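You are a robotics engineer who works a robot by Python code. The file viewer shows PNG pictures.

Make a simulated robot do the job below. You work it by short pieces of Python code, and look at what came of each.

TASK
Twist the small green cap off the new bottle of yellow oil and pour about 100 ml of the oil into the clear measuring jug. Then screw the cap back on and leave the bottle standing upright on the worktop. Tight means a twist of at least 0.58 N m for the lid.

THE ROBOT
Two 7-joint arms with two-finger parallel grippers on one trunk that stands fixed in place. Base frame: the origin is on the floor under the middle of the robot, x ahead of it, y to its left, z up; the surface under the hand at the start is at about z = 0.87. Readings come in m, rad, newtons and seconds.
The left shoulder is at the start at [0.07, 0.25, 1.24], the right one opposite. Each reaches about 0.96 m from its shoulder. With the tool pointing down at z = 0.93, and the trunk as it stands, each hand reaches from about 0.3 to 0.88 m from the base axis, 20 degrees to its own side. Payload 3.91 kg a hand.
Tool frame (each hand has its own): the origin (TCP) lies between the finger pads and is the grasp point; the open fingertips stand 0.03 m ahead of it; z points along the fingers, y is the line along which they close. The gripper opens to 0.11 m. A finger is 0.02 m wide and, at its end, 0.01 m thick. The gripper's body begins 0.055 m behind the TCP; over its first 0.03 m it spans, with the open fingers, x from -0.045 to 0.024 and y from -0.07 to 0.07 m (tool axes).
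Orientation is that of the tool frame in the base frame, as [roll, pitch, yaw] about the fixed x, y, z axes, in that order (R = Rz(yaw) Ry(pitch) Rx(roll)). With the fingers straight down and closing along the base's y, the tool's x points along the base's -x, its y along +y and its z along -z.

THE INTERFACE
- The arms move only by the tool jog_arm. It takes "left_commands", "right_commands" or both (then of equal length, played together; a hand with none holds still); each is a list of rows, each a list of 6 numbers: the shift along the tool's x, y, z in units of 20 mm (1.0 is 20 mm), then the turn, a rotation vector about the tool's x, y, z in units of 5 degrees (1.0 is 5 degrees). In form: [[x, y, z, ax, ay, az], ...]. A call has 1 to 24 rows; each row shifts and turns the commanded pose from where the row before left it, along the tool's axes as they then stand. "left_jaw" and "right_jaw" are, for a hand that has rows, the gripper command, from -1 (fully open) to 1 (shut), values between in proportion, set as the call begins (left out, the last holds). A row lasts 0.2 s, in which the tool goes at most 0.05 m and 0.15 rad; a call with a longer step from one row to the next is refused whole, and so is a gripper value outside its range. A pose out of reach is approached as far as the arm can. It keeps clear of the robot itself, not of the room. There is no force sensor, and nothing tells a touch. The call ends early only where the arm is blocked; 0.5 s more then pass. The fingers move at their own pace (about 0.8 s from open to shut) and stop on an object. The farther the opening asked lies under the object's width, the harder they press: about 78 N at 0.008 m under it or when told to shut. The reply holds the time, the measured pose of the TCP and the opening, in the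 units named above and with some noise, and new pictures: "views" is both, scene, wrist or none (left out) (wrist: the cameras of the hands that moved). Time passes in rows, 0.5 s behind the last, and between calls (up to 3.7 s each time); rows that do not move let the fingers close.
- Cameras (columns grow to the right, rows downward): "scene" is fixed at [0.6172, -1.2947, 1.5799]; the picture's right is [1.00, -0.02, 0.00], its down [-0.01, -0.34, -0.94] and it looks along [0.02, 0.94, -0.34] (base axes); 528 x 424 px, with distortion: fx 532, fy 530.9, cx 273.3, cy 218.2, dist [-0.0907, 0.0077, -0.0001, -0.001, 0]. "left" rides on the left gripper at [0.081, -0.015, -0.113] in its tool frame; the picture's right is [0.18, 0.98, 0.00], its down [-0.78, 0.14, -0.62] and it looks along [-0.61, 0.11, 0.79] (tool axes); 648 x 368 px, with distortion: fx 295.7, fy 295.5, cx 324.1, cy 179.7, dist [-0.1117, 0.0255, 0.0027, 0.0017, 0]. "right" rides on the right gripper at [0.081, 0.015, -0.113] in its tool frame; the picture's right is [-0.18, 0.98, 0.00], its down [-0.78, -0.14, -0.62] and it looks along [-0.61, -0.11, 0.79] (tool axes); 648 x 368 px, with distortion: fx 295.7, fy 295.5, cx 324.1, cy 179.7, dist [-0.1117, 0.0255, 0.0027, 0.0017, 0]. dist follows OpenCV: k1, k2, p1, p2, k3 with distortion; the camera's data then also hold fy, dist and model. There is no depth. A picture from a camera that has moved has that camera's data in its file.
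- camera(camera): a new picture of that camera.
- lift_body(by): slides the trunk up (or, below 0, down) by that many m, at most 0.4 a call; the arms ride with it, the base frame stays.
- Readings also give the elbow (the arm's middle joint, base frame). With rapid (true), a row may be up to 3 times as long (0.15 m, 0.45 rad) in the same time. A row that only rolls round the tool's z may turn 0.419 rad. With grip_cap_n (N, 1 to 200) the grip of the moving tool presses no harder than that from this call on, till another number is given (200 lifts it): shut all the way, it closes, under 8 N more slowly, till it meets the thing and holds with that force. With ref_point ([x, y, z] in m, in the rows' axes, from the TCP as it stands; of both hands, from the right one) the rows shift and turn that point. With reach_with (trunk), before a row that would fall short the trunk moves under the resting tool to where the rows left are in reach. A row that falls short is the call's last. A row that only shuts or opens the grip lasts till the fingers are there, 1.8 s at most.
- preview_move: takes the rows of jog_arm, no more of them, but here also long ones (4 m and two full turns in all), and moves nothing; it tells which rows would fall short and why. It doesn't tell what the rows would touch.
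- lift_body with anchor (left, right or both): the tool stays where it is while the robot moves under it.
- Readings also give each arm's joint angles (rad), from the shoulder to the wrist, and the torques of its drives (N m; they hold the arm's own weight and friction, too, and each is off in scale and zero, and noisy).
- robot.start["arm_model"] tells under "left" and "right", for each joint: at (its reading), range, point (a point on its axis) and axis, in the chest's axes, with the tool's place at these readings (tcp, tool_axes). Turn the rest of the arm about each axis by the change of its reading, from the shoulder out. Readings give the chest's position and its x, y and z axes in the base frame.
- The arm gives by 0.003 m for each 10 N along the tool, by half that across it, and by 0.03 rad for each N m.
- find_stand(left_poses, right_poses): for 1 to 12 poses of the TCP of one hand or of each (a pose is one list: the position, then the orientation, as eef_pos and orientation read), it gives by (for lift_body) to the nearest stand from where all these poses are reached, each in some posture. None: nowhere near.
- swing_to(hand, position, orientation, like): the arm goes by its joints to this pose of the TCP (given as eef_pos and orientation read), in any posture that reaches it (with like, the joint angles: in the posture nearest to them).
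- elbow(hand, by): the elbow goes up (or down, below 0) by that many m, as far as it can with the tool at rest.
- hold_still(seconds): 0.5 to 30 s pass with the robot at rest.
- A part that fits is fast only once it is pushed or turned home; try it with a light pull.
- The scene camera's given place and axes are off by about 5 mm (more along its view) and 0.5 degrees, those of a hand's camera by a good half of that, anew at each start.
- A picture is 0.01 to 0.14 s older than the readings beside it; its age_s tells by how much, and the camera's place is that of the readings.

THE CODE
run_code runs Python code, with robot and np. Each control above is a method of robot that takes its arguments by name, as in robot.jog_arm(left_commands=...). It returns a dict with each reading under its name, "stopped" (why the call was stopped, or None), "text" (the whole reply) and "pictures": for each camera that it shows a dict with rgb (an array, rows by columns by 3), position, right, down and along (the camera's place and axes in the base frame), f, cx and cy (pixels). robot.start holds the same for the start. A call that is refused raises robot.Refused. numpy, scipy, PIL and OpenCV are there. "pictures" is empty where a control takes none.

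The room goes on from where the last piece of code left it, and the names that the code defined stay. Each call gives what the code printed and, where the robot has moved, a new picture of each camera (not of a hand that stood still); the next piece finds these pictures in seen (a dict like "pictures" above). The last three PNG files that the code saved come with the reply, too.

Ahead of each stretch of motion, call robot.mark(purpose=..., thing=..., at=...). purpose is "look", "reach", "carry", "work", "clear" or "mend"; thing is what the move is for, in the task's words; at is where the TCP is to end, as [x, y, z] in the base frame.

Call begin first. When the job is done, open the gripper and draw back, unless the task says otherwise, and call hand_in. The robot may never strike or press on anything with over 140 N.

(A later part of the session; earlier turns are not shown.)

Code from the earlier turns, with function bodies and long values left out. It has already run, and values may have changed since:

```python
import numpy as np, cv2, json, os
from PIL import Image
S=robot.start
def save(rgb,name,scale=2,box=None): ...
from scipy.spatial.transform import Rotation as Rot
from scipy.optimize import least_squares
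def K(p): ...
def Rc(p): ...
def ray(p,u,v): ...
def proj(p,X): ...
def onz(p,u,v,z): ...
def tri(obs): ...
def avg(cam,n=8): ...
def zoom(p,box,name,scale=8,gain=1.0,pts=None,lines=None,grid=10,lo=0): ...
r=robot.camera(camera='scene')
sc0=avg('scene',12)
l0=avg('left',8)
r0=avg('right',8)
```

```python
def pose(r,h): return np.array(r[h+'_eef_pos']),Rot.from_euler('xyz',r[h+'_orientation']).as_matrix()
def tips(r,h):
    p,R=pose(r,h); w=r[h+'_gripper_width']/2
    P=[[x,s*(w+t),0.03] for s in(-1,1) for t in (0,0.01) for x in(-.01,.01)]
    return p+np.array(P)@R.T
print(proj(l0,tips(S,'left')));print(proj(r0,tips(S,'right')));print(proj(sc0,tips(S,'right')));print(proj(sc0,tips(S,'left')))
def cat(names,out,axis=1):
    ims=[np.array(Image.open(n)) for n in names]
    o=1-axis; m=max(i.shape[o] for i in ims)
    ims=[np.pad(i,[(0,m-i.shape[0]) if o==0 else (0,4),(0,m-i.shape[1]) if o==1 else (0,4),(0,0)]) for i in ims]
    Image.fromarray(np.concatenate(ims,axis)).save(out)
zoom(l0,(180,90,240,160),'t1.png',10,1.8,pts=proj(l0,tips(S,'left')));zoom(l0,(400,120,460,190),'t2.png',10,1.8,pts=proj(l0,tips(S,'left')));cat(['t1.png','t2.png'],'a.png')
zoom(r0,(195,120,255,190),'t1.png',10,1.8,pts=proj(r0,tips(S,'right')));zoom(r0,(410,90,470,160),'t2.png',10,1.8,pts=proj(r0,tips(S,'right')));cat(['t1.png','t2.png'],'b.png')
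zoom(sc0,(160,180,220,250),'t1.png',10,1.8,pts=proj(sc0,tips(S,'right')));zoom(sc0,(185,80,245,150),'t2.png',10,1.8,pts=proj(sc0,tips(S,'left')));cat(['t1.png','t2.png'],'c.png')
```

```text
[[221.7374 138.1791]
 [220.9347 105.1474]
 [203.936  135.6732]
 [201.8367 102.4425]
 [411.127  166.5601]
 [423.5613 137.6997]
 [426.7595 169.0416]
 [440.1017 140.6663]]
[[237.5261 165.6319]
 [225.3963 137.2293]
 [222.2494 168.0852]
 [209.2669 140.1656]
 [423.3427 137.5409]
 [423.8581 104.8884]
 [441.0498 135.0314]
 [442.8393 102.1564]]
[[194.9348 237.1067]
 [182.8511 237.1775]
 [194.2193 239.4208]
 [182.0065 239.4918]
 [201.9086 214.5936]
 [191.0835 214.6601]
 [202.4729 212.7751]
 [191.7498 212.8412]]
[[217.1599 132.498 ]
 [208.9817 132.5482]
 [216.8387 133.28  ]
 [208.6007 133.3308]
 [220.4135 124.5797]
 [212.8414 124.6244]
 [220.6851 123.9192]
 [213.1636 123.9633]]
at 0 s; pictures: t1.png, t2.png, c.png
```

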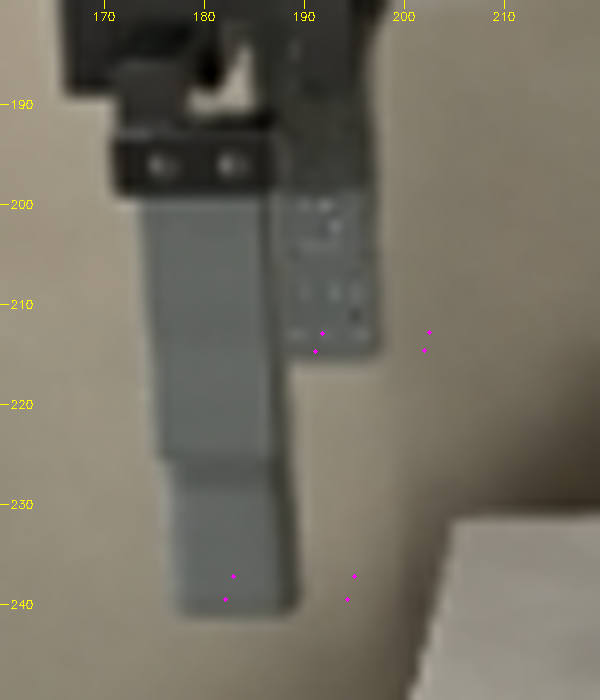

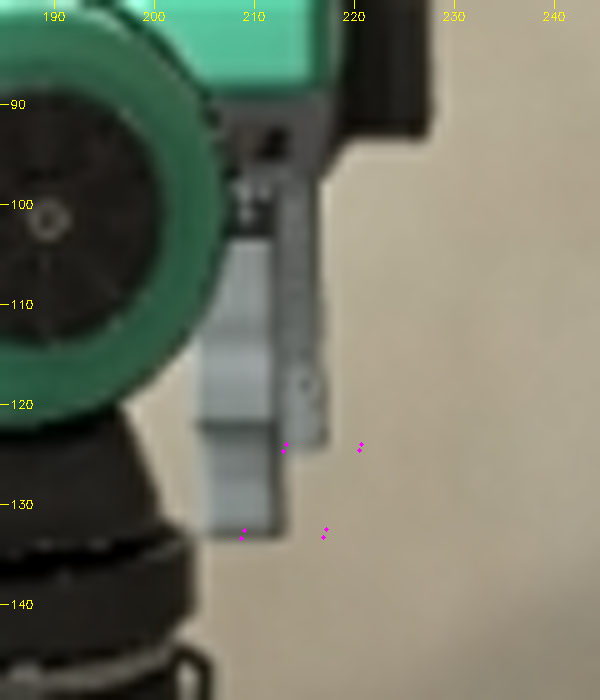

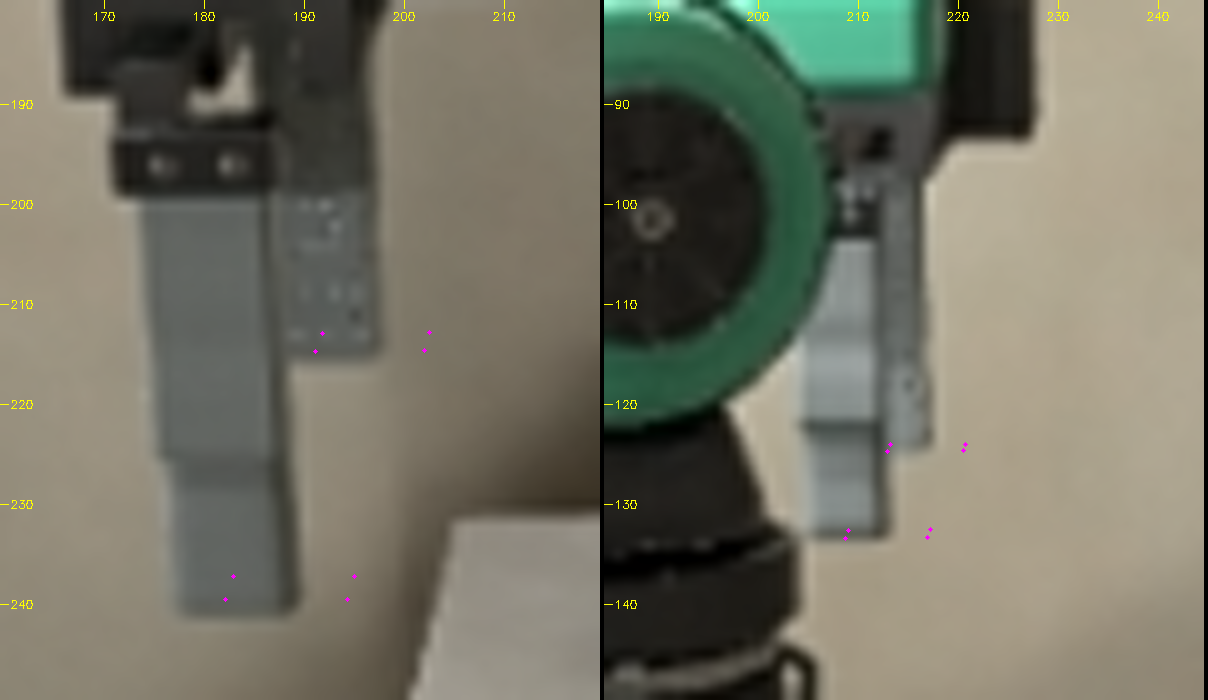

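View /workdir/runs/start0/a.png

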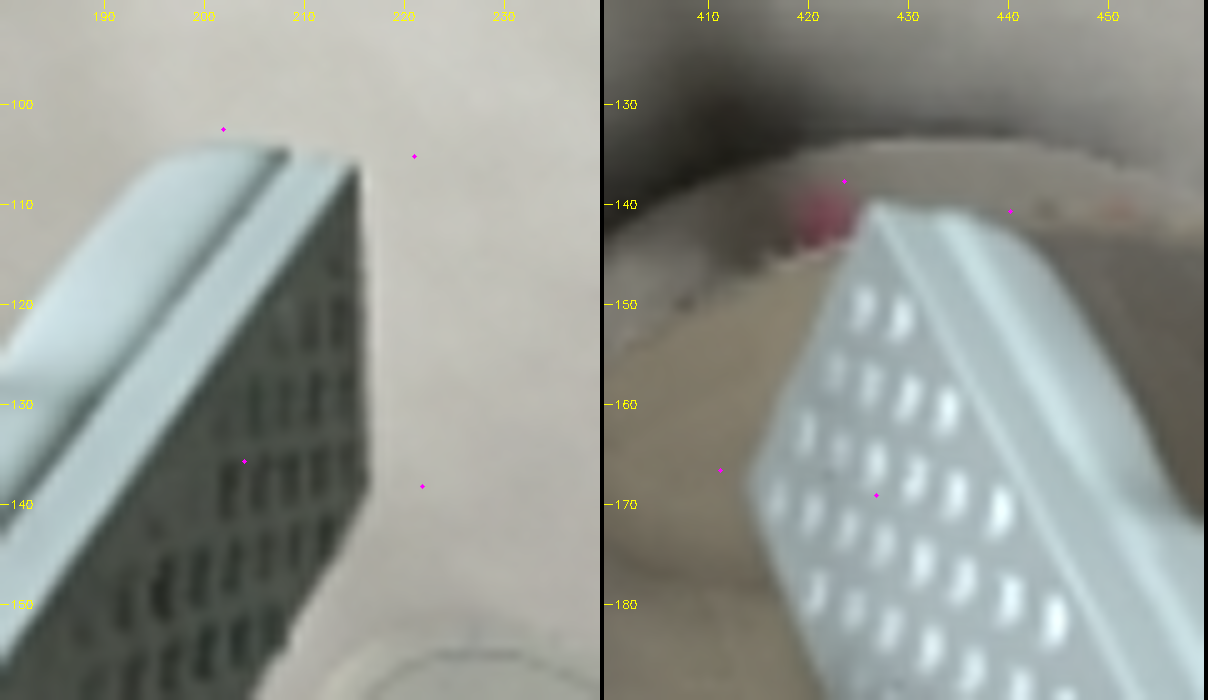

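View /workdir/runs/start0/b.png

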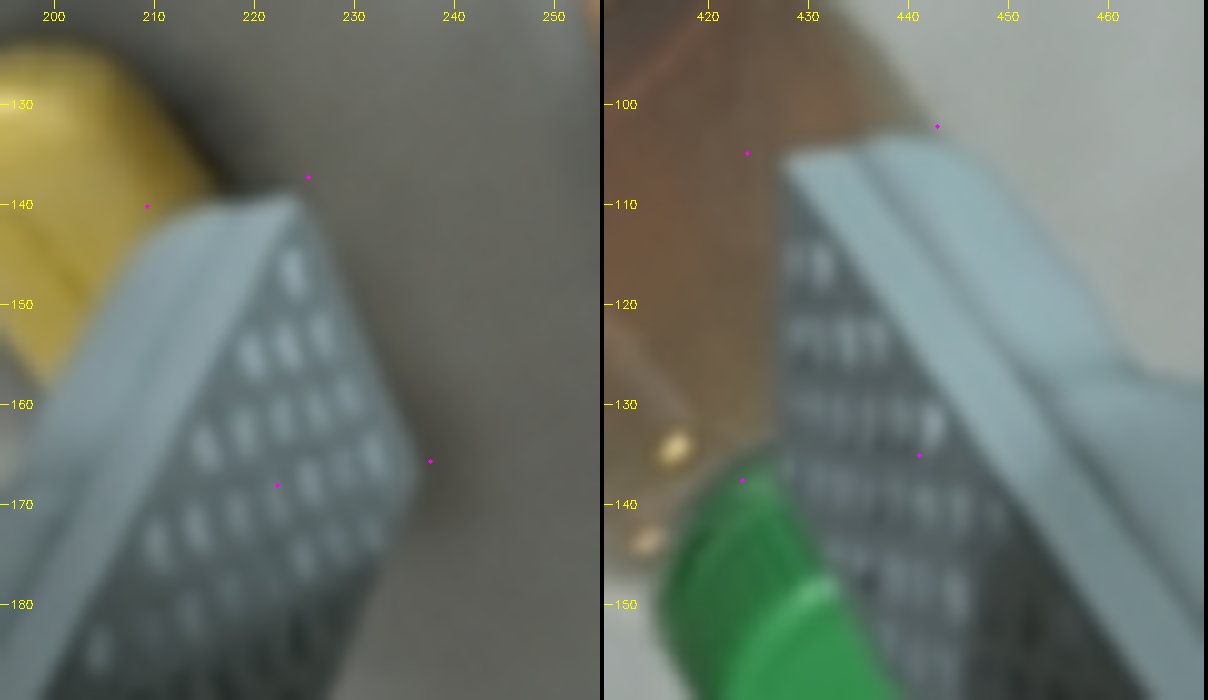

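```python
CAL={'scene':np.zeros(6),'left':np.zeros(6),'right':np.zeros(6)}
def corr(p,c):
    q=dict(p);R=Rc(p); q['position']=np.array(p['position'])+R.T@c[:3]
    R2=Rot.from_rotvec(c[3:]).as_matrix()@R
    q['right'],q['down'],q['along']=R2; return q
def tp(r,h,x,y,z):
    p,R=pose(r,h); return p+R@np.array([x,y,z])
raw={'scene':sc0,'left':l0,'right':r0}
feat=[[('scene',250.2,257.6),('left',13,92.7),('right',434.5,160)],
 [('scene',290.5,412.3),('right',320.8,124.3)],
 [('scene',228,380),('right',373,45.5),('left',112,10.5)],
 [('scene',205,231.5),('left',565.5,25)],
 [('scene',233.5,230),('left',495,71.5)],
 [('scene',366,320.7),('left',230,168)],
 [('scene',241.0,359.3),('right',371.0,77.0)],
 [('scene',240.6,332.0),('right',377.5,92.0)]]
ontable=[1,2,3]
known=[('left','left',.01,-1,215.5,105.6),('left','left',-.01,-1,216.7,138.6),('left','left',.01,1,426.7,139.7),('left','left',-.01,1,414.2,168),
('right','right',.01,-1,224.2,138.8),('right','right',-.01,-1,236.8,166.8),('right','right',.01,1,427.4,105.5),
('scene','right',-.01,1,197.7,215.5),('scene','right',-.01,-1,189.7,238.5),('scene','left',-.01,1,217.3,124.5),('scene','left',-.01,-1,213.3,132.6)]
X0=np.array([tri([(raw[c],u,v) for c,u,v in f])[0] for f in feat])
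def res(x):
    C={c:corr(raw[c],x[6*i:6*i+6]) for i,c in enumerate(['scene','left','right'])}
    dw,dz,zt=x[18:21]; X=x[21:].reshape(-1,3); out=[]
    for f,P in zip(feat,X):
        for c,u,v in f: out+=list((proj(C[c],P)[0]-[u,v])/0.7)
    for c,h,xx,s,u,v in known: out+=list((proj(C[c],tp(S,h,xx,s*(.055+dw),.03+dz))[0]-[u,v])/0.5)
    out+=list(x[:3]/[.004,.004,.007])+list(x[3:6]/.007)
    for i in(1,2): out+=list(x[6*i:6*i+3]/.002)+list(x[6*i+3:6*i+6]/.004)
    out+=[dw/.001,dz/.001,(X[2,2]-zt)/.0005,(X[3,2]-zt)/.0005,(X[1,2]-zt-.008)/.004,(X[5,2]-zt-.003)/.002,(zt-.87)/.005]
    out+=list((X[6,:2]-X[7,:2])/.0005)
    return np.array(out)
o=least_squares(res,np.r_[np.zeros(20),.87,X0.ravel()],x_scale=.001)
print(o.cost,o.x[:18].reshape(3,6),o.x[18:21]);print(o.x[21:].reshape(-1,3));print(np.round(o.fun,1))
for i,c in enumerate(['scene','left','right']): CAL[c]=o.x[6*i:6*i+6]
sc,lc,rc=[corr(raw[c],CAL[c]) for c in['scene','left','right']]
def zp(P,x0,y0,s): return (np.array(P,float)+.5)/s-.5+[x0,y0]
curves=[(sc,0,zp([(200,655),(250,683),(300,695),(350,692),(400,677),(450,658),(500,632)],210,245,8)),
(sc,1,zp([(180,875),(220,915),(260,943),(310,953),(360,947),(420,928)],210,245,8)),
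(sc,2,zp([(185,460),(220,500),(270,518),(330,518),(400,503),(460,482),(440,375),(380,357),(310,360),(240,378),(190,405)],210,245,8)),
(lc,0,zp([(660,248),(700,255),(750,300),(800,360),(850,430),(900,495),(915,550)],0,0,8)),
(lc,1,zp([(890,175),(940,200),(990,265),(1040,335),(1085,400),(1090,450)],0,0,8)),
(lc,2,zp([(470,320),(520,330),(580,375),(640,445),(700,530),(745,610),(745,660),(700,700),(620,720),(530,720),(450,680),(380,600),(310,530),(295,470),(340,400),(400,350)],0,0,8)),
(rc,0,zp([(258,470),(280,425),(350,375),(430,318),(490,293),(540,298)],340,30,7)),
(rc,2,zp([(295,610),(320,555),(400,490),(480,430),(545,393),(600,397),(660,440),(700,495)],340,30,7))]
def sup(cx,cy,a,n,ph,z,N=360,b=None):
    t=np.linspace(0,2*np.pi,N,endpoint=False); b=a if b is None else b
    r=(np.abs(np.cos(t)/a)**n+np.abs(np.sin(t)/b)**n)**(-1/n)
    return np.c_[cx+r*np.cos(t+ph),cy+r*np.sin(t+ph),np.full(N,z)]
def res2(x):
    out=[]
    for p,k,P in curves:
        a=x[2] if k<2 else x[8]
        uv=proj(p,sup(x[0],x[1],a,x[3],x[4],x[5+k],2000))
        out+=[np.min(np.linalg.norm(uv-q,axis=1)) for q in P]
    return np.array(out)
o2=least_squares(res2,[.6,-.327,.037,4,.6,1.0,.93,1.06,.036],x_scale=[.001,.001,.001,.3,.02,.001,.001,.001,.001],diff_step=1e-4,loss='soft_l1')
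print(o2.x,np.degrees(o2.x[4]),np.sqrt(np.mean(o2.fun**2)))
x=o2.x
LL=lambda p:[proj(p,sup(x[0],x[1],x[2] if k<2 else x[8],x[3],x[4],x[5+k],90)) for k in range(3)]
zoom(sc,(210,245,300,395),'a.png',8,1.5,lines=LL(sc))
zoom(lc,(0,0,160,120),'b.png',8,1.5,lines=LL(lc))
zoom(rc,(340,30,470,190),'c.png',7,1.8,lines=LL(rc))
```

```text
8.440525080058332 [[ 0.0058 -0.0019  0.0063  0.0004 -0.0015 -0.0016]
 [ 0.0008 -0.0009  0.0017  0.0009  0.0019 -0.0004]
 [-0.0005 -0.0004 -0.0017  0.0016  0.0007 -0.0011]] [ 0.0017 -0.0002  0.8678]
[[ 0.6001 -0.3269  1.1437]
 [ 0.6749 -0.4634  0.8756]
 [ 0.5469 -0.3492  0.8678]
 [ 0.4159  0.52    0.8678]
 [ 0.5245  0.3892  0.9226]
 [ 0.8856 -0.1191  0.8701]
 [ 0.5779 -0.3636  0.9308]
 [ 0.578  -0.3635  0.9964]]
[ 0.6  0.5 -0.3 -0.1  0.4 -0.1 -0.1  0.   0.   0.1 -0.5  0.  -0.1  0.6  0.4 -0.4  0.3 -0.2 -0.  -0.2 -0.9  0.3 -0.   0.5 -0.2 -0.1 -0.1  0.2  0.5 -0.2  0.2
 -0.4 -0.1 -0.  -0.3  0.   0.2 -0.1  0.3  0.6  0.1 -1.  -0.4  0.5  0.3 -0.1 -0.6 -0.1  0.2  0.1 -0.2 -0.9  0.5  0.2 -0.5  0.1  0.4  0.3  1.4 -0.5  0.9  0.1
 -0.2 -0.2  0.4 -0.4  0.9  0.2  0.5 -0.1 -0.3 -0.2 -0.8  0.4  0.2 -0.3  1.7 -0.2  0.1 -0.  -0.  -0.3 -0.4 -0.  -0.1]
code6:49: RuntimeWarning: divide by zero encountered in power
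  r=(np.abs(np.cos(t)/a)**n+np.abs(np.sin(t)/b)**n)**(-1/n)
code2:11: RuntimeWarning: invalid value encountered in matmul
  X=np.atleast_2d(np.array(X,float)); Y=(X-p['position'])@Rc(p).T
[ 0.5987 -0.3251  0.0386  3.7057  0.5447  1.      0.9238  1.0502  0.0368] 31.207067950063518 0.706879907939965
at 0 s; pictures: a.png, b.png, c.png
```

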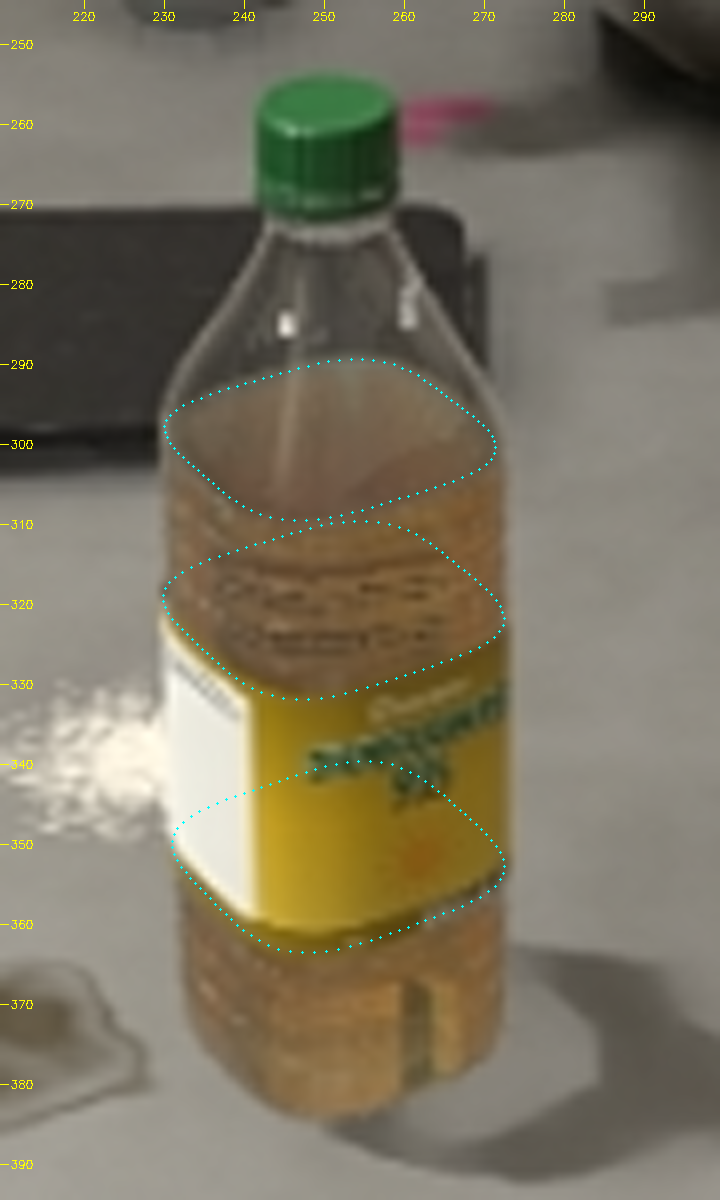

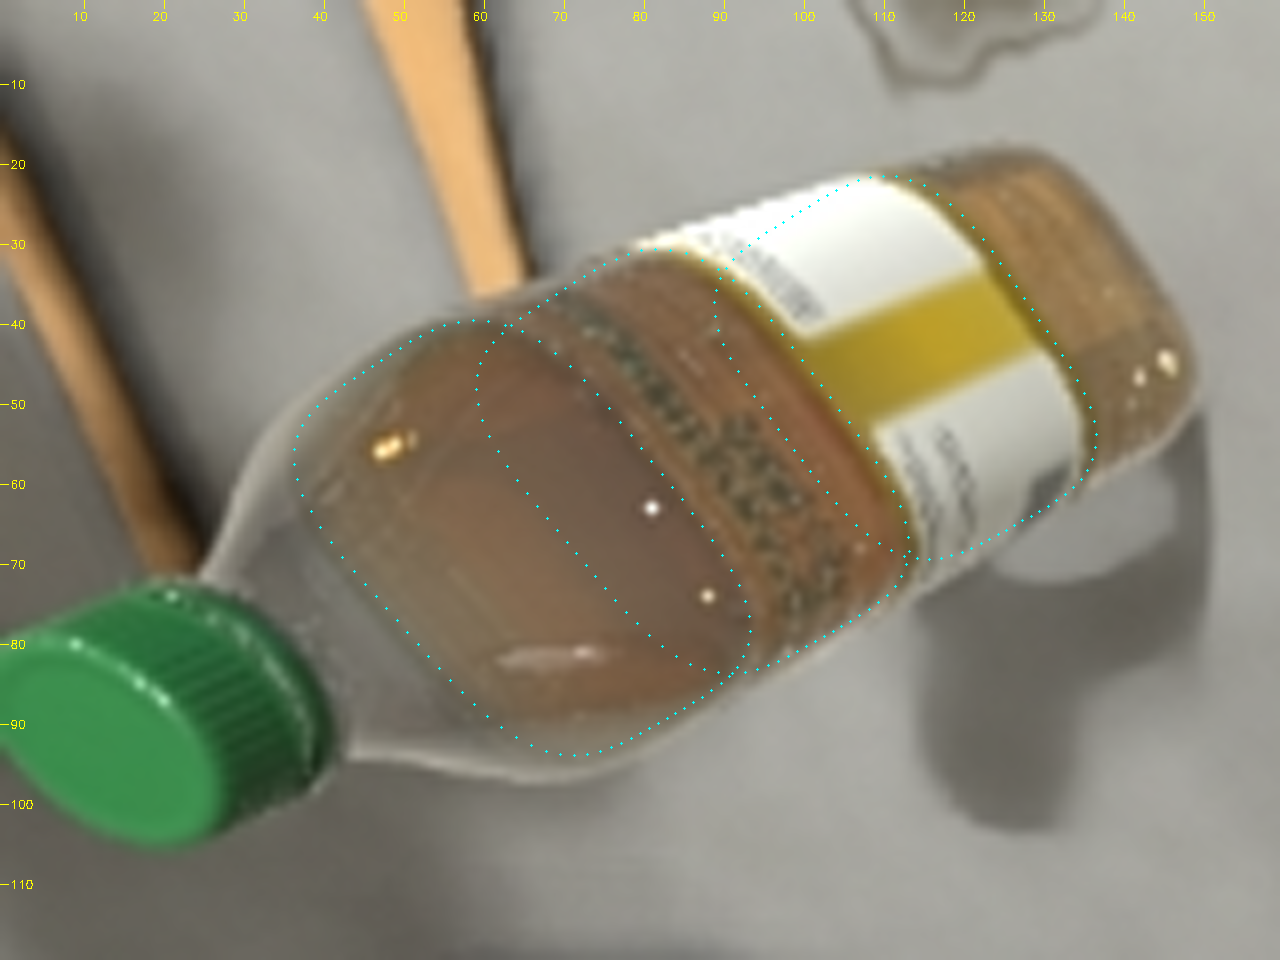

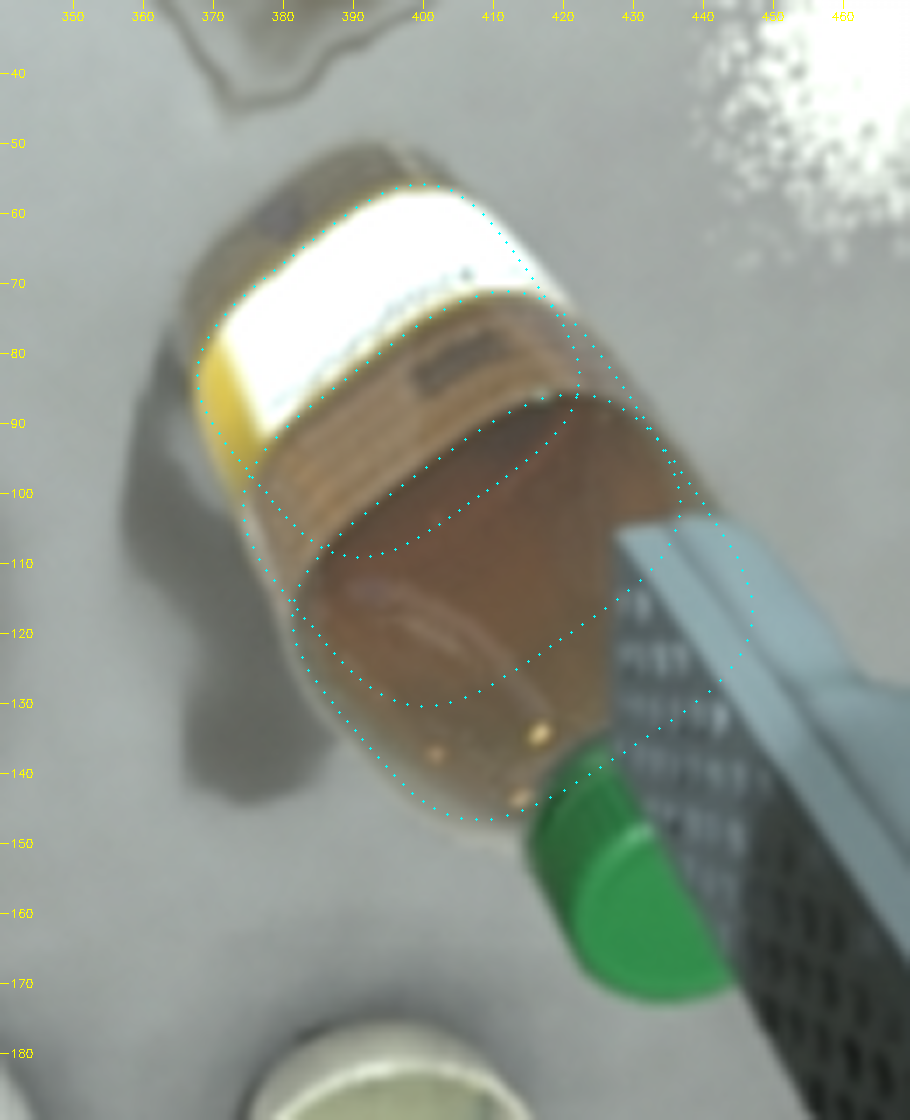

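```python
AM=S['arm_model']
def fk(h,q,chest=None):
    m=AM[h]; R=np.eye(3); t=np.zeros(3); pts=[]; axs=[]
    for i in range(7):
        a=np.array(m['axis'][i]);a/=np.linalg.norm(a);p=np.array(m['point'][i])
        pts.append(R@p+t); axs.append(R@a)
        Ri=Rot.from_rotvec(a*(q[i]-m['at'][i])).as_matrix()
        t=t+R@(p-Ri@p); R=R@Ri
    c=np.array(S['chest position']) if chest is None else np.array(chest); C=np.array(S['chest axes']).T
    return c+C@(R@np.array(m['tcp'])+t), C@R@np.array(m['tool_axes']).T, c+np.array(pts)@C.T, np.array(axs)@C.T
for h in('left','right'):
    p,R,pts,ax=fk(h,S[h+'_joint angles']); print(p,S[h+'_eef_pos'],pts[3],S[h+'_elbow']);print(R)
def ik(h,p,R,q0,chest=None,w=0.002):
    lo,hi=np.array(AM[h]['range']).T
    def f(q):
        P,RR,_,_=fk(h,q,chest); return np.r_[(P-p),0.3*Rot.from_matrix(RR@R.T).as_rotvec(),w*(q-q0)]
    o=least_squares(f,np.clip(q0,lo+1e-3,hi-1e-3),bounds=(lo,hi)); return o.x,np.linalg.norm(o.fun[:6])
def Rside(yaw,roll=0,up=1,pitch=0):
    z=np.array([np.cos(yaw),np.sin(yaw),0]);x=np.array([0,0,up*1.]);y=np.cross(z,x)
    return np.c_[x,y,z]@Rot.from_rotvec([0,pitch,0]).as_matrix()@Rot.from_rotvec([0,0,roll]).as_matrix()
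B=np.array([0.5993,-0.3260]); YAW=np.radians(-59)
rng=np.random.default_rng(0)
for up in(1,-1):
  sols=[]
  for k in range(25):
    lo,hi=np.array(AM['left']['range']).T
    q0=np.array(S['left_joint angles']) if k==0 else rng.uniform(lo,hi)
    q,e=ik('left',np.r_[B,0.985],Rside(YAW,0,up),q0,w=.0005)
    if e<.002: sols.append((k,q,fk('left',q)[2][3]))
  print('up',up)
  for s in sols: print(s[0],np.round(s[1],2),np.round(s[2],3))
```

```text
[0.4936 0.0563 1.3633] [0.4973, 0.0535, 1.3613] [0.4189 0.3796 1.388 ] [0.4192, 0.3793, 1.3898]
[[-1.     -0.0002  0.0039]
 [-0.0002  1.     -0.0005]
 [-0.0039 -0.0005 -1.    ]]
[ 0.491  -0.4206  1.2819] [0.495, -0.4236, 1.2789] [ 0.1506 -0.5682  1.4679] [0.1508, -0.5706, 1.4695]
[[-1.      0.0018  0.0025]
 [ 0.0018  1.      0.    ]
 [-0.0025  0.     -1.    ]]
up 1
0 [ 0.89 -0.11 -1.36  1.24 -0.67 -0.24 -1.63] [0.379 0.187 0.993]
1 [ 1.64 -0.39 -2.47  1.24 -0.61 -0.88 -0.31] [0.435 0.086 1.251]
2 [ 0.81 -0.13 -1.25  1.24 -0.46 -0.2  -1.97] [0.359 0.179 0.972]
3 [ 0.73 -0.17 -1.13  1.24 -0.09 -0.17 -2.47] [0.336 0.167 0.952]
5 [ 0.57 -0.26 -0.9   1.24 -2.52  0.23 -0.31] [0.287 0.133 0.924]
6 [ 0.82 -0.13 -1.27  1.24 -0.5  -0.2  -1.92] [0.362 0.18  0.975]
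7 [ 0.82 -0.13 -1.27  1.24 -0.5  -0.2  -1.91] [0.362 0.18  0.975]
10 [ 0.65 -0.21 -1.02  1.24  0.31 -0.18 -3.  ] [0.313 0.152 0.937]
11 [ 1.21 -0.12 -1.8   1.24 -0.86 -0.5  -0.94] [0.438 0.185 1.095]
17 [ 0.42 -0.4  -0.65  1.24  0.85 -0.38  2.29] [0.234 0.083 0.915]
18 [ 0.75 -0.16 -1.17  1.24 -0.2  -0.17 -2.32] [0.343 0.171 0.957]
19 [ 1.65 -0.4  -2.48  1.24 -0.61 -0.88 -0.3 ] [0.434 0.085 1.252]
20 [ 0.81 -0.13 -1.26  1.24 -0.48 -0.2  -1.94] [0.361 0.179 0.973]
up -1
0 [ 0.66 -0.2  -1.03  1.24 -2.86  0.18 -2.96] [0.315 0.153 0.938]
1 [ 1.24 -0.13 -1.86  1.24 -0.86 -0.53  2.26] [0.442 0.181 1.108]
4 [ 0.42 -0.4  -0.65  1.24 -2.29  0.38  2.29] [0.234 0.083 0.915]
6 [ 0.88 -0.11 -1.35  1.24 -0.66 -0.24  1.48] [0.377 0.186 0.991]
7 [ 1.09 -0.1  -1.65  1.24 -0.86 -0.4   2.02] [0.421 0.192 1.056]
9 [ 0.72 -0.17 -1.12  1.24 -0.04 -0.17  0.61] [0.334 0.165 0.95 ]
11 [ 0.74 -0.16 -1.15  1.24 -0.16 -0.17  0.76] [0.34  0.169 0.955]
12 [ 0.86 -0.12 -1.32  1.24  2.53  0.23 -1.74] [0.372 0.184 0.985]
13 [ 0.65 -0.21 -1.02  1.24  0.31 -0.18  0.14] [0.313 0.152 0.937]
14 [ 0.66 -0.2  -1.03  1.24 -2.86  0.18 -2.96] [0.315 0.153 0.938]
15 [ 0.89 -0.11 -1.36  1.24  2.47  0.24 -1.63] [0.379 0.186 0.993]
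18 [ 0.66 -0.2  -1.03  1.24 -2.86  0.18 -2.96] [0.315 0.153 0.938]
19 [ 0.85 -0.12 -1.31  1.24 -0.59 -0.22  1.37] [0.37  0.183 0.983]
21 [ 0.66 -0.2  -1.04  1.24  0.26 -0.18  0.21] [0.316 0.154 0.938]
23 [ 0.66 -0.2  -1.03  1.24 -2.86  0.18 -2.96] [0.315 0.153 0.938]
at 0 s; pictures: none, as the robot has not moved
```

```python
ZT=0.868
zdir=np.array([np.cos(YAW),np.sin(YAW),0]); G=np.r_[B,0.982]
Rg=Rside(YAW)
qL0=np.array(S['left_joint angles'])
qpre,e=ik('left',G-0.12*zdir,Rg,np.array([1.3,-0.1,-2.0,1.6,-0.8,-0.8,-0.7]),w=.002);print(qpre,e,fk('left',qpre)[2][3])
for s in np.linspace(0,1,11):
    q=qL0+(qpre-qL0)*s;p,R,pts,_=fk('left',q); print(round(s,1),p,'tip',p+.03*R[:,2],'elbow',pts[3],'wrist',pts[5],'cam',p+R@[.081,-.015,-.113])
q=qpre
for name,p,R in [('grasp',G,Rg),('mid',np.array([.68,-.27,1.02]),Rside(YAW,-.6)),('pour',np.array([.735,-.21,1.01]),Rside(YAW,-1.3)),('pour',np.array([.735,-.21,1.03]),Rside(YAW,-1.5))]:
    q,e=ik('left',p,R,q);print(name,q,round(e,4),fk('left',q)[2][3])
# jug
def circ(cx,cy,r,z,N=360):
    t=np.linspace(0,2*np.pi,N,endpoint=False);return np.c_[cx+r*np.cos(t),cy+r*np.sin(t),np.full(N,z)]
cj=[(sc,0,zp([(200,760),(215,720),(260,688),(320,677),(380,680),(215,795),(260,830),(320,850)],330,245,10)),
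(lc,0,zp([(490,315),(520,255),(600,228),(690,245),(760,300),(782,370),(750,435),(660,465),(570,445),(510,390)],160,130,9)),
(sc,1,zp([(200,180),(260,155),(350,145),(450,155),(540,185),(600,215),(640,270),(600,335),(520,358),(400,360),(300,350)],330,245,10)),
(lc,1,zp([(520,523),(600,555),(660,595),(690,630),(255,620),(245,670)],160,130,9))]
def res3(x):
    out=[]
    for p,k,P in cj:
        uv=proj(p,circ(x[0],x[1],x[2+k],[ZT+.003,x[4]][k],2000)); out+=[np.min(np.linalg.norm(uv-q,axis=1)) for q in P]
    return np.array(out)
o3=least_squares(res3,[.885,-.119,.044,.056,1.01],x_scale=.001,diff_step=1e-4,loss='soft_l1');print(o3.x,o3.fun.round(1));J=o3.x
LL=lambda p:[proj(p,circ(J[0],J[1],J[2],ZT+.003,60)),proj(p,circ(J[0],J[1],J[3],J[4],60))]
zoom(sc,(330,245,430,345),'b.png',10,3,lo=40,lines=LL(sc))
zoom(lc,(160,130,280,230),'c.png',9,2.5,lo=50,lines=LL(lc))
```

```text
[ 1.4156  0.0652 -2.1011  1.6678 -0.7828 -0.8248 -0.8383] 5.2996197885885035e-06 [0.4639 0.2594 1.1678]
0.0 [0.4936 0.0563 1.3633] tip [0.4938 0.0563 1.3333] elbow [0.4189 0.3796 1.388 ] wrist [0.4929 0.0564 1.5533] cam [0.4122 0.0413 1.476 ]
0.1 [ 0.5027 -0.0065  1.3117] tip [ 0.5007 -0.0124  1.2824] elbow [0.4307 0.3673 1.3687] wrist [0.5154 0.0304 1.4977] cam [ 0.4312 -0.0055  1.4319]
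0.2 [ 0.5068 -0.065   1.2654] tip [ 0.5029 -0.0765  1.2379] elbow [0.4411 0.355  1.3484] wrist [0.5313 0.0074 1.4393] cam [ 0.4464 -0.0484  1.3904]
0.3 [ 0.5086 -0.1176  1.2241] tip [ 0.5036 -0.1341  1.1996] elbow [0.4498 0.3428 1.3272] wrist [ 0.5407 -0.0126  1.3792] cam [ 0.4597 -0.0858  1.3512]
0.4 [ 0.5104 -0.1627  1.1869] tip [ 0.5052 -0.1837  1.1662] elbow [0.4569 0.3306 1.3053] wrist [ 0.5435 -0.0294  1.3183] cam [ 0.4719 -0.1164  1.3132]
0.5 [ 0.5137 -0.1992  1.1525] tip [ 0.5095 -0.2238  1.1359] elbow [0.4624 0.3185 1.2829] wrist [ 0.5399 -0.0429  1.2574] cam [ 0.4835 -0.139   1.2751]
0.6 [ 0.5188 -0.2258  1.1192] tip [ 0.517  -0.2531  1.1068] elbow [0.4661 0.3064 1.2601] wrist [ 0.5302 -0.0531  1.1975] cam [ 0.4938 -0.1527  1.2357]
0.7 [ 0.5253 -0.2418  1.0857] tip [ 0.5269 -0.2706  1.0773] elbow [0.4681 0.2945 1.237 ] wrist [ 0.5147 -0.0599  1.1394] cam [ 0.5016 -0.1573  1.1946]
0.8 [ 0.5318 -0.2467  1.0515] tip [ 0.5377 -0.2757  1.0465] elbow [0.4684 0.2827 1.2138] wrist [ 0.4941 -0.0633  1.0837] cam [ 0.505  -0.1527  1.1515]
0.9 [ 0.5365 -0.2403  1.0167] tip [ 0.5472 -0.2683  1.0144] elbow [0.467  0.271  1.1907] wrist [ 0.4688 -0.0634  1.031 ] cam [ 0.5024 -0.1394  1.1072]
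1.0 [ 0.5375 -0.2231  0.982 ] tip [ 0.5529 -0.2489  0.982 ] elbow [0.4639 0.2594 1.1678] wrist [ 0.4396 -0.0603  0.982 ] cam [ 0.4922 -0.1186  1.063 ]
grasp [ 1.3677 -0.1781 -2.0436  1.2359 -0.8187 -0.6394 -0.7   ] 0.0 [0.4507 0.1622 1.1519]
mid [ 1.2562 -0.0121 -1.7131  1.1803 -1.074  -0.3223 -0.1159] 0.0001 [0.4493 0.226  1.1132]
pour [ 0.9612  0.0188 -1.1544  1.0839 -0.8765  0.1041 -0.1094] 0.0 [0.4029 0.2399 1.017 ]
pour [ 1.0299  0.047  -1.238   1.1189 -0.7408  0.0527  0.0577] 0.0 [0.4167 0.2506 1.039 ]
[ 0.8854 -0.1186  0.0417  0.0588  1.0137] [0.  0.6 0.2 0.3 0.3 0.7 1.2 1.3 0.3 0.2 0.3 0.1 0.2 0.1 0.1 0.  0.3 0.  0.4 0.8 0.7 0.4 0.3 0.3 0.2 0.6 0.4 0.1 0.6 0.2 0.1 0.1 0.1 1.2 0.1]
at 0 s; pictures: b.png, c.png
```

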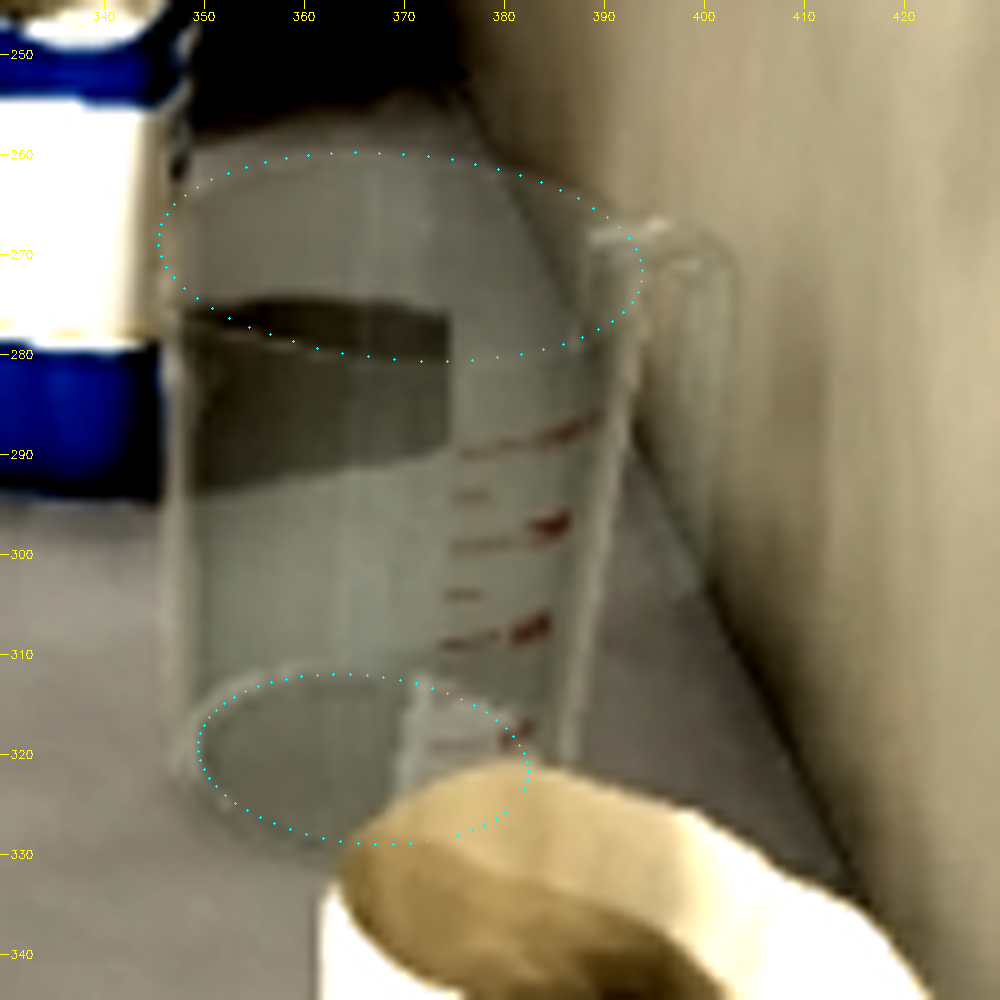

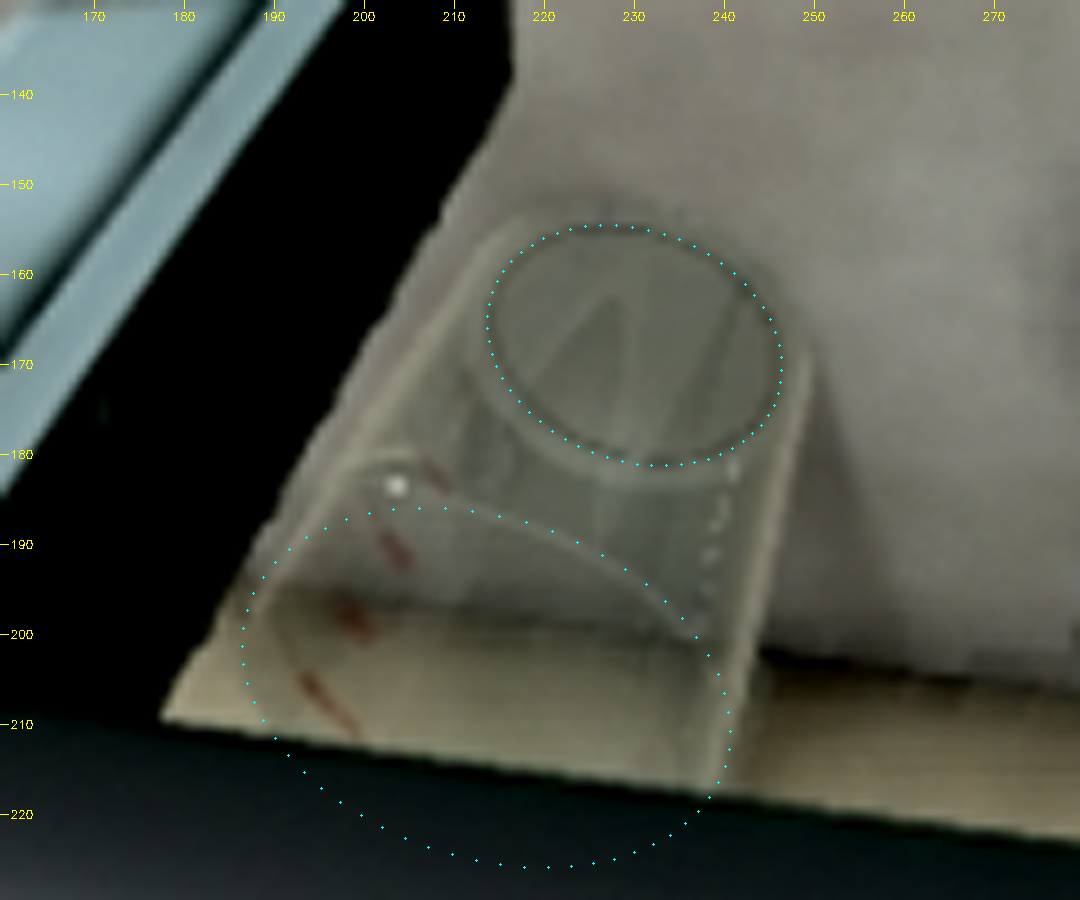

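```python
LOG=[]
def eul(R): return list(Rot.from_matrix(R).as_euler('xyz'))
def show(r):
    global last; last=r; LOG.append({k:v for k,v in r.items() if k not in('pictures',)})
    print('t',r.get('time_s'),'stopped',r['stopped'])
    for h in('left','right'):
        p,R=pose(r,h); s=''
        if h in CMD: s=' err(mm) %s rot(deg,tool) %s'%(np.round((p-CMD[h][0])*1e3,1),np.round(np.degrees(Rot.from_matrix(CMD[h][1].T@R).as_rotvec()),2))
        print(' ',h,p,'w',r[h+'_gripper_width'],s,'\n    q',r[h+'_joint angles'],'tau',r[h+'_joint torques'],'elb',r[h+'_elbow'])
CMD={h:pose(S,h) for h in('left','right')}
Ppre=G-0.15*zdir
qpre,e=ik('left',Ppre,Rg,np.array([1.5,0.1,-2.15,1.75,-0.78,-0.9,-0.8]),w=.002);print(qpre,e,fk('left',qpre)[2][3])
for s in np.linspace(.5,1,6):
    q=qL0+(qpre-qL0)*s;p,R,pts,_=fk('left',q); print(round(s,1),[round(np.linalg.norm((p+R@[0,y,.03])[:2]-B),3) for y in(-.06,.06)],p[2])
robot.mark(purpose='reach',thing='bottle of oil',at=list(G))
Rp=Rg@Rot.from_rotvec([0,0,0]).as_matrix()
import warnings; warnings.filterwarnings('ignore')
ori=eul(Rg); print(ori, np.abs(Rot.from_euler('xyz',ori).as_matrix()-Rg).max())
r=robot.swing_to(hand='left',position=list(Ppre),orientation=ori,like=list(qpre))
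CMD['left']=(Ppre.copy(),Rg.copy()); show(r); print(r['text'])
```

```text
[ 1.4685  0.0918 -2.1752  1.7573 -0.784  -0.904  -0.8057] 4.420725852056254e-07 [0.4666 0.2708 1.1875]
0.5 [np.float64(0.098), np.float64(0.197)] 1.1477585410173081
0.6 [np.float64(0.079), np.float64(0.175)] 1.1144827242007345
0.7 [np.float64(0.071), np.float64(0.158)] 1.0815550266357834
0.8 [np.float64(0.077), np.float64(0.146)] 1.0482961393492953
0.9 [np.float64(0.099), np.float64(0.136)] 1.0148080382651161
1.0 [np.float64(0.134), np.float64(0.134)] 0.9820002881635062
[np.float64(2.111848394913139), np.float64(-1.5707963267948966), np.float64(0.0)] 2.220446049250313e-16
t 4.8 stopped None
  left [ 0.5218 -0.1977  0.9832] w 0.1102  err(mm) [-0.2 -0.3  1.2] rot(deg,tool) [-0.22 -0.2  -0.08] 
    q [1.428, 0.129, -2.121, 1.775, -0.791, -0.862, -0.866] tau [23.13, -1.66, 8.76, 2.48, -0.57, -0.91, 0.27] elb [0.4656, 0.2858, 1.1733]
  right [ 0.4952 -0.4233  1.2788] w 0.1098  err(mm) [ 0.2  0.3 -0.1] rot(deg,tool) [0. 0. 0.] 
    q [-0.267, 2.199, 0.463, 1.799, -0.955, 1.55, -2.686] tau [12.4, 14.69, 7.99, -4.99, 0.1, -0.01, 0.08] elb [0.151, -0.5699, 1.4667]
time_s: 4.8
left_eef_pos: [0.5218, -0.1977, 0.9832]
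left_orientation: [2.752, -1.567, -0.644]
left_gripper_width: 0.1102
left_joint angles: [1.428, 0.129, -2.121, 1.775, -0.791, -0.862, -0.866]
left_joint torques: [23.13, -1.66, 8.76, 2.48, -0.57, -0.91, 0.27]
left_elbow: [0.4656, 0.2858, 1.1733]
right_eef_pos: [0.4952, -0.4233, 1.2788]
right_orientation: [3.139, -0.001, 3.141]
right_gripper_width: 0.1098
right_joint angles: [-0.267, 2.199, 0.463, 1.799, -0.955, 1.55, -2.686]
right_joint torques: [12.4, 14.69, 7.99, -4.99, 0.1, -0.01, 0.08]
right_elbow: [0.151, -0.5699, 1.4667]
trunk travel left (down, up): [-0.675, 0.265]
chest position: [0.0039, -0.0025, 1.2393]
chest axes: [[1.0, 0.0, -0.0034], [0.0, 1.0, 0.0016], [0.0034, -0.0016, 1.0]]
at 5 s; pictures: scene, left
```

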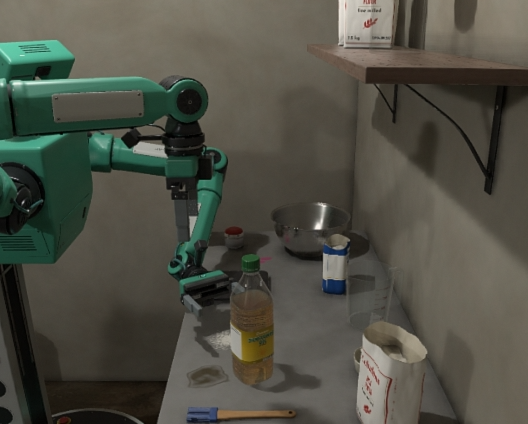

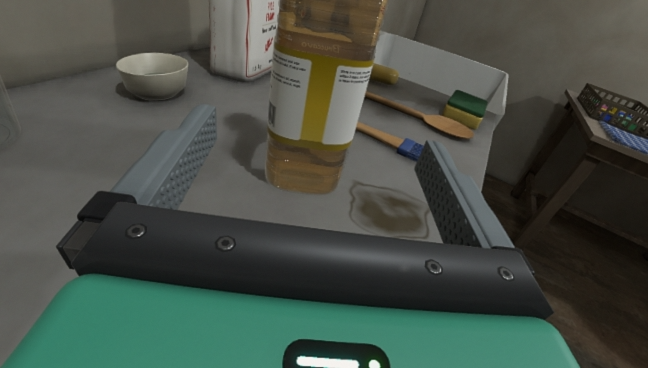

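```python
def cam(c,n=6): return corr(avg(c,n),CAL[c])
l1=cam('left'); sc1=cam('scene',10)
x=o2.x
LL=lambda p:[proj(p,sup(x[0],x[1],x[2],x[3],x[4],z,90)) for z in(ZT,x[5],x[6])]
zoom(l1,(240,0,410,205),'a.png',5,1.6,lines=LL(l1),grid=20)
zoom(l1,(240,0,410,205),'b.png',5,1.6,grid=20)
cat(['a.png','b.png'],'c.png'); os.remove('a.png');os.remove('b.png')
```

```text
at 5 s; pictures: c.png
```

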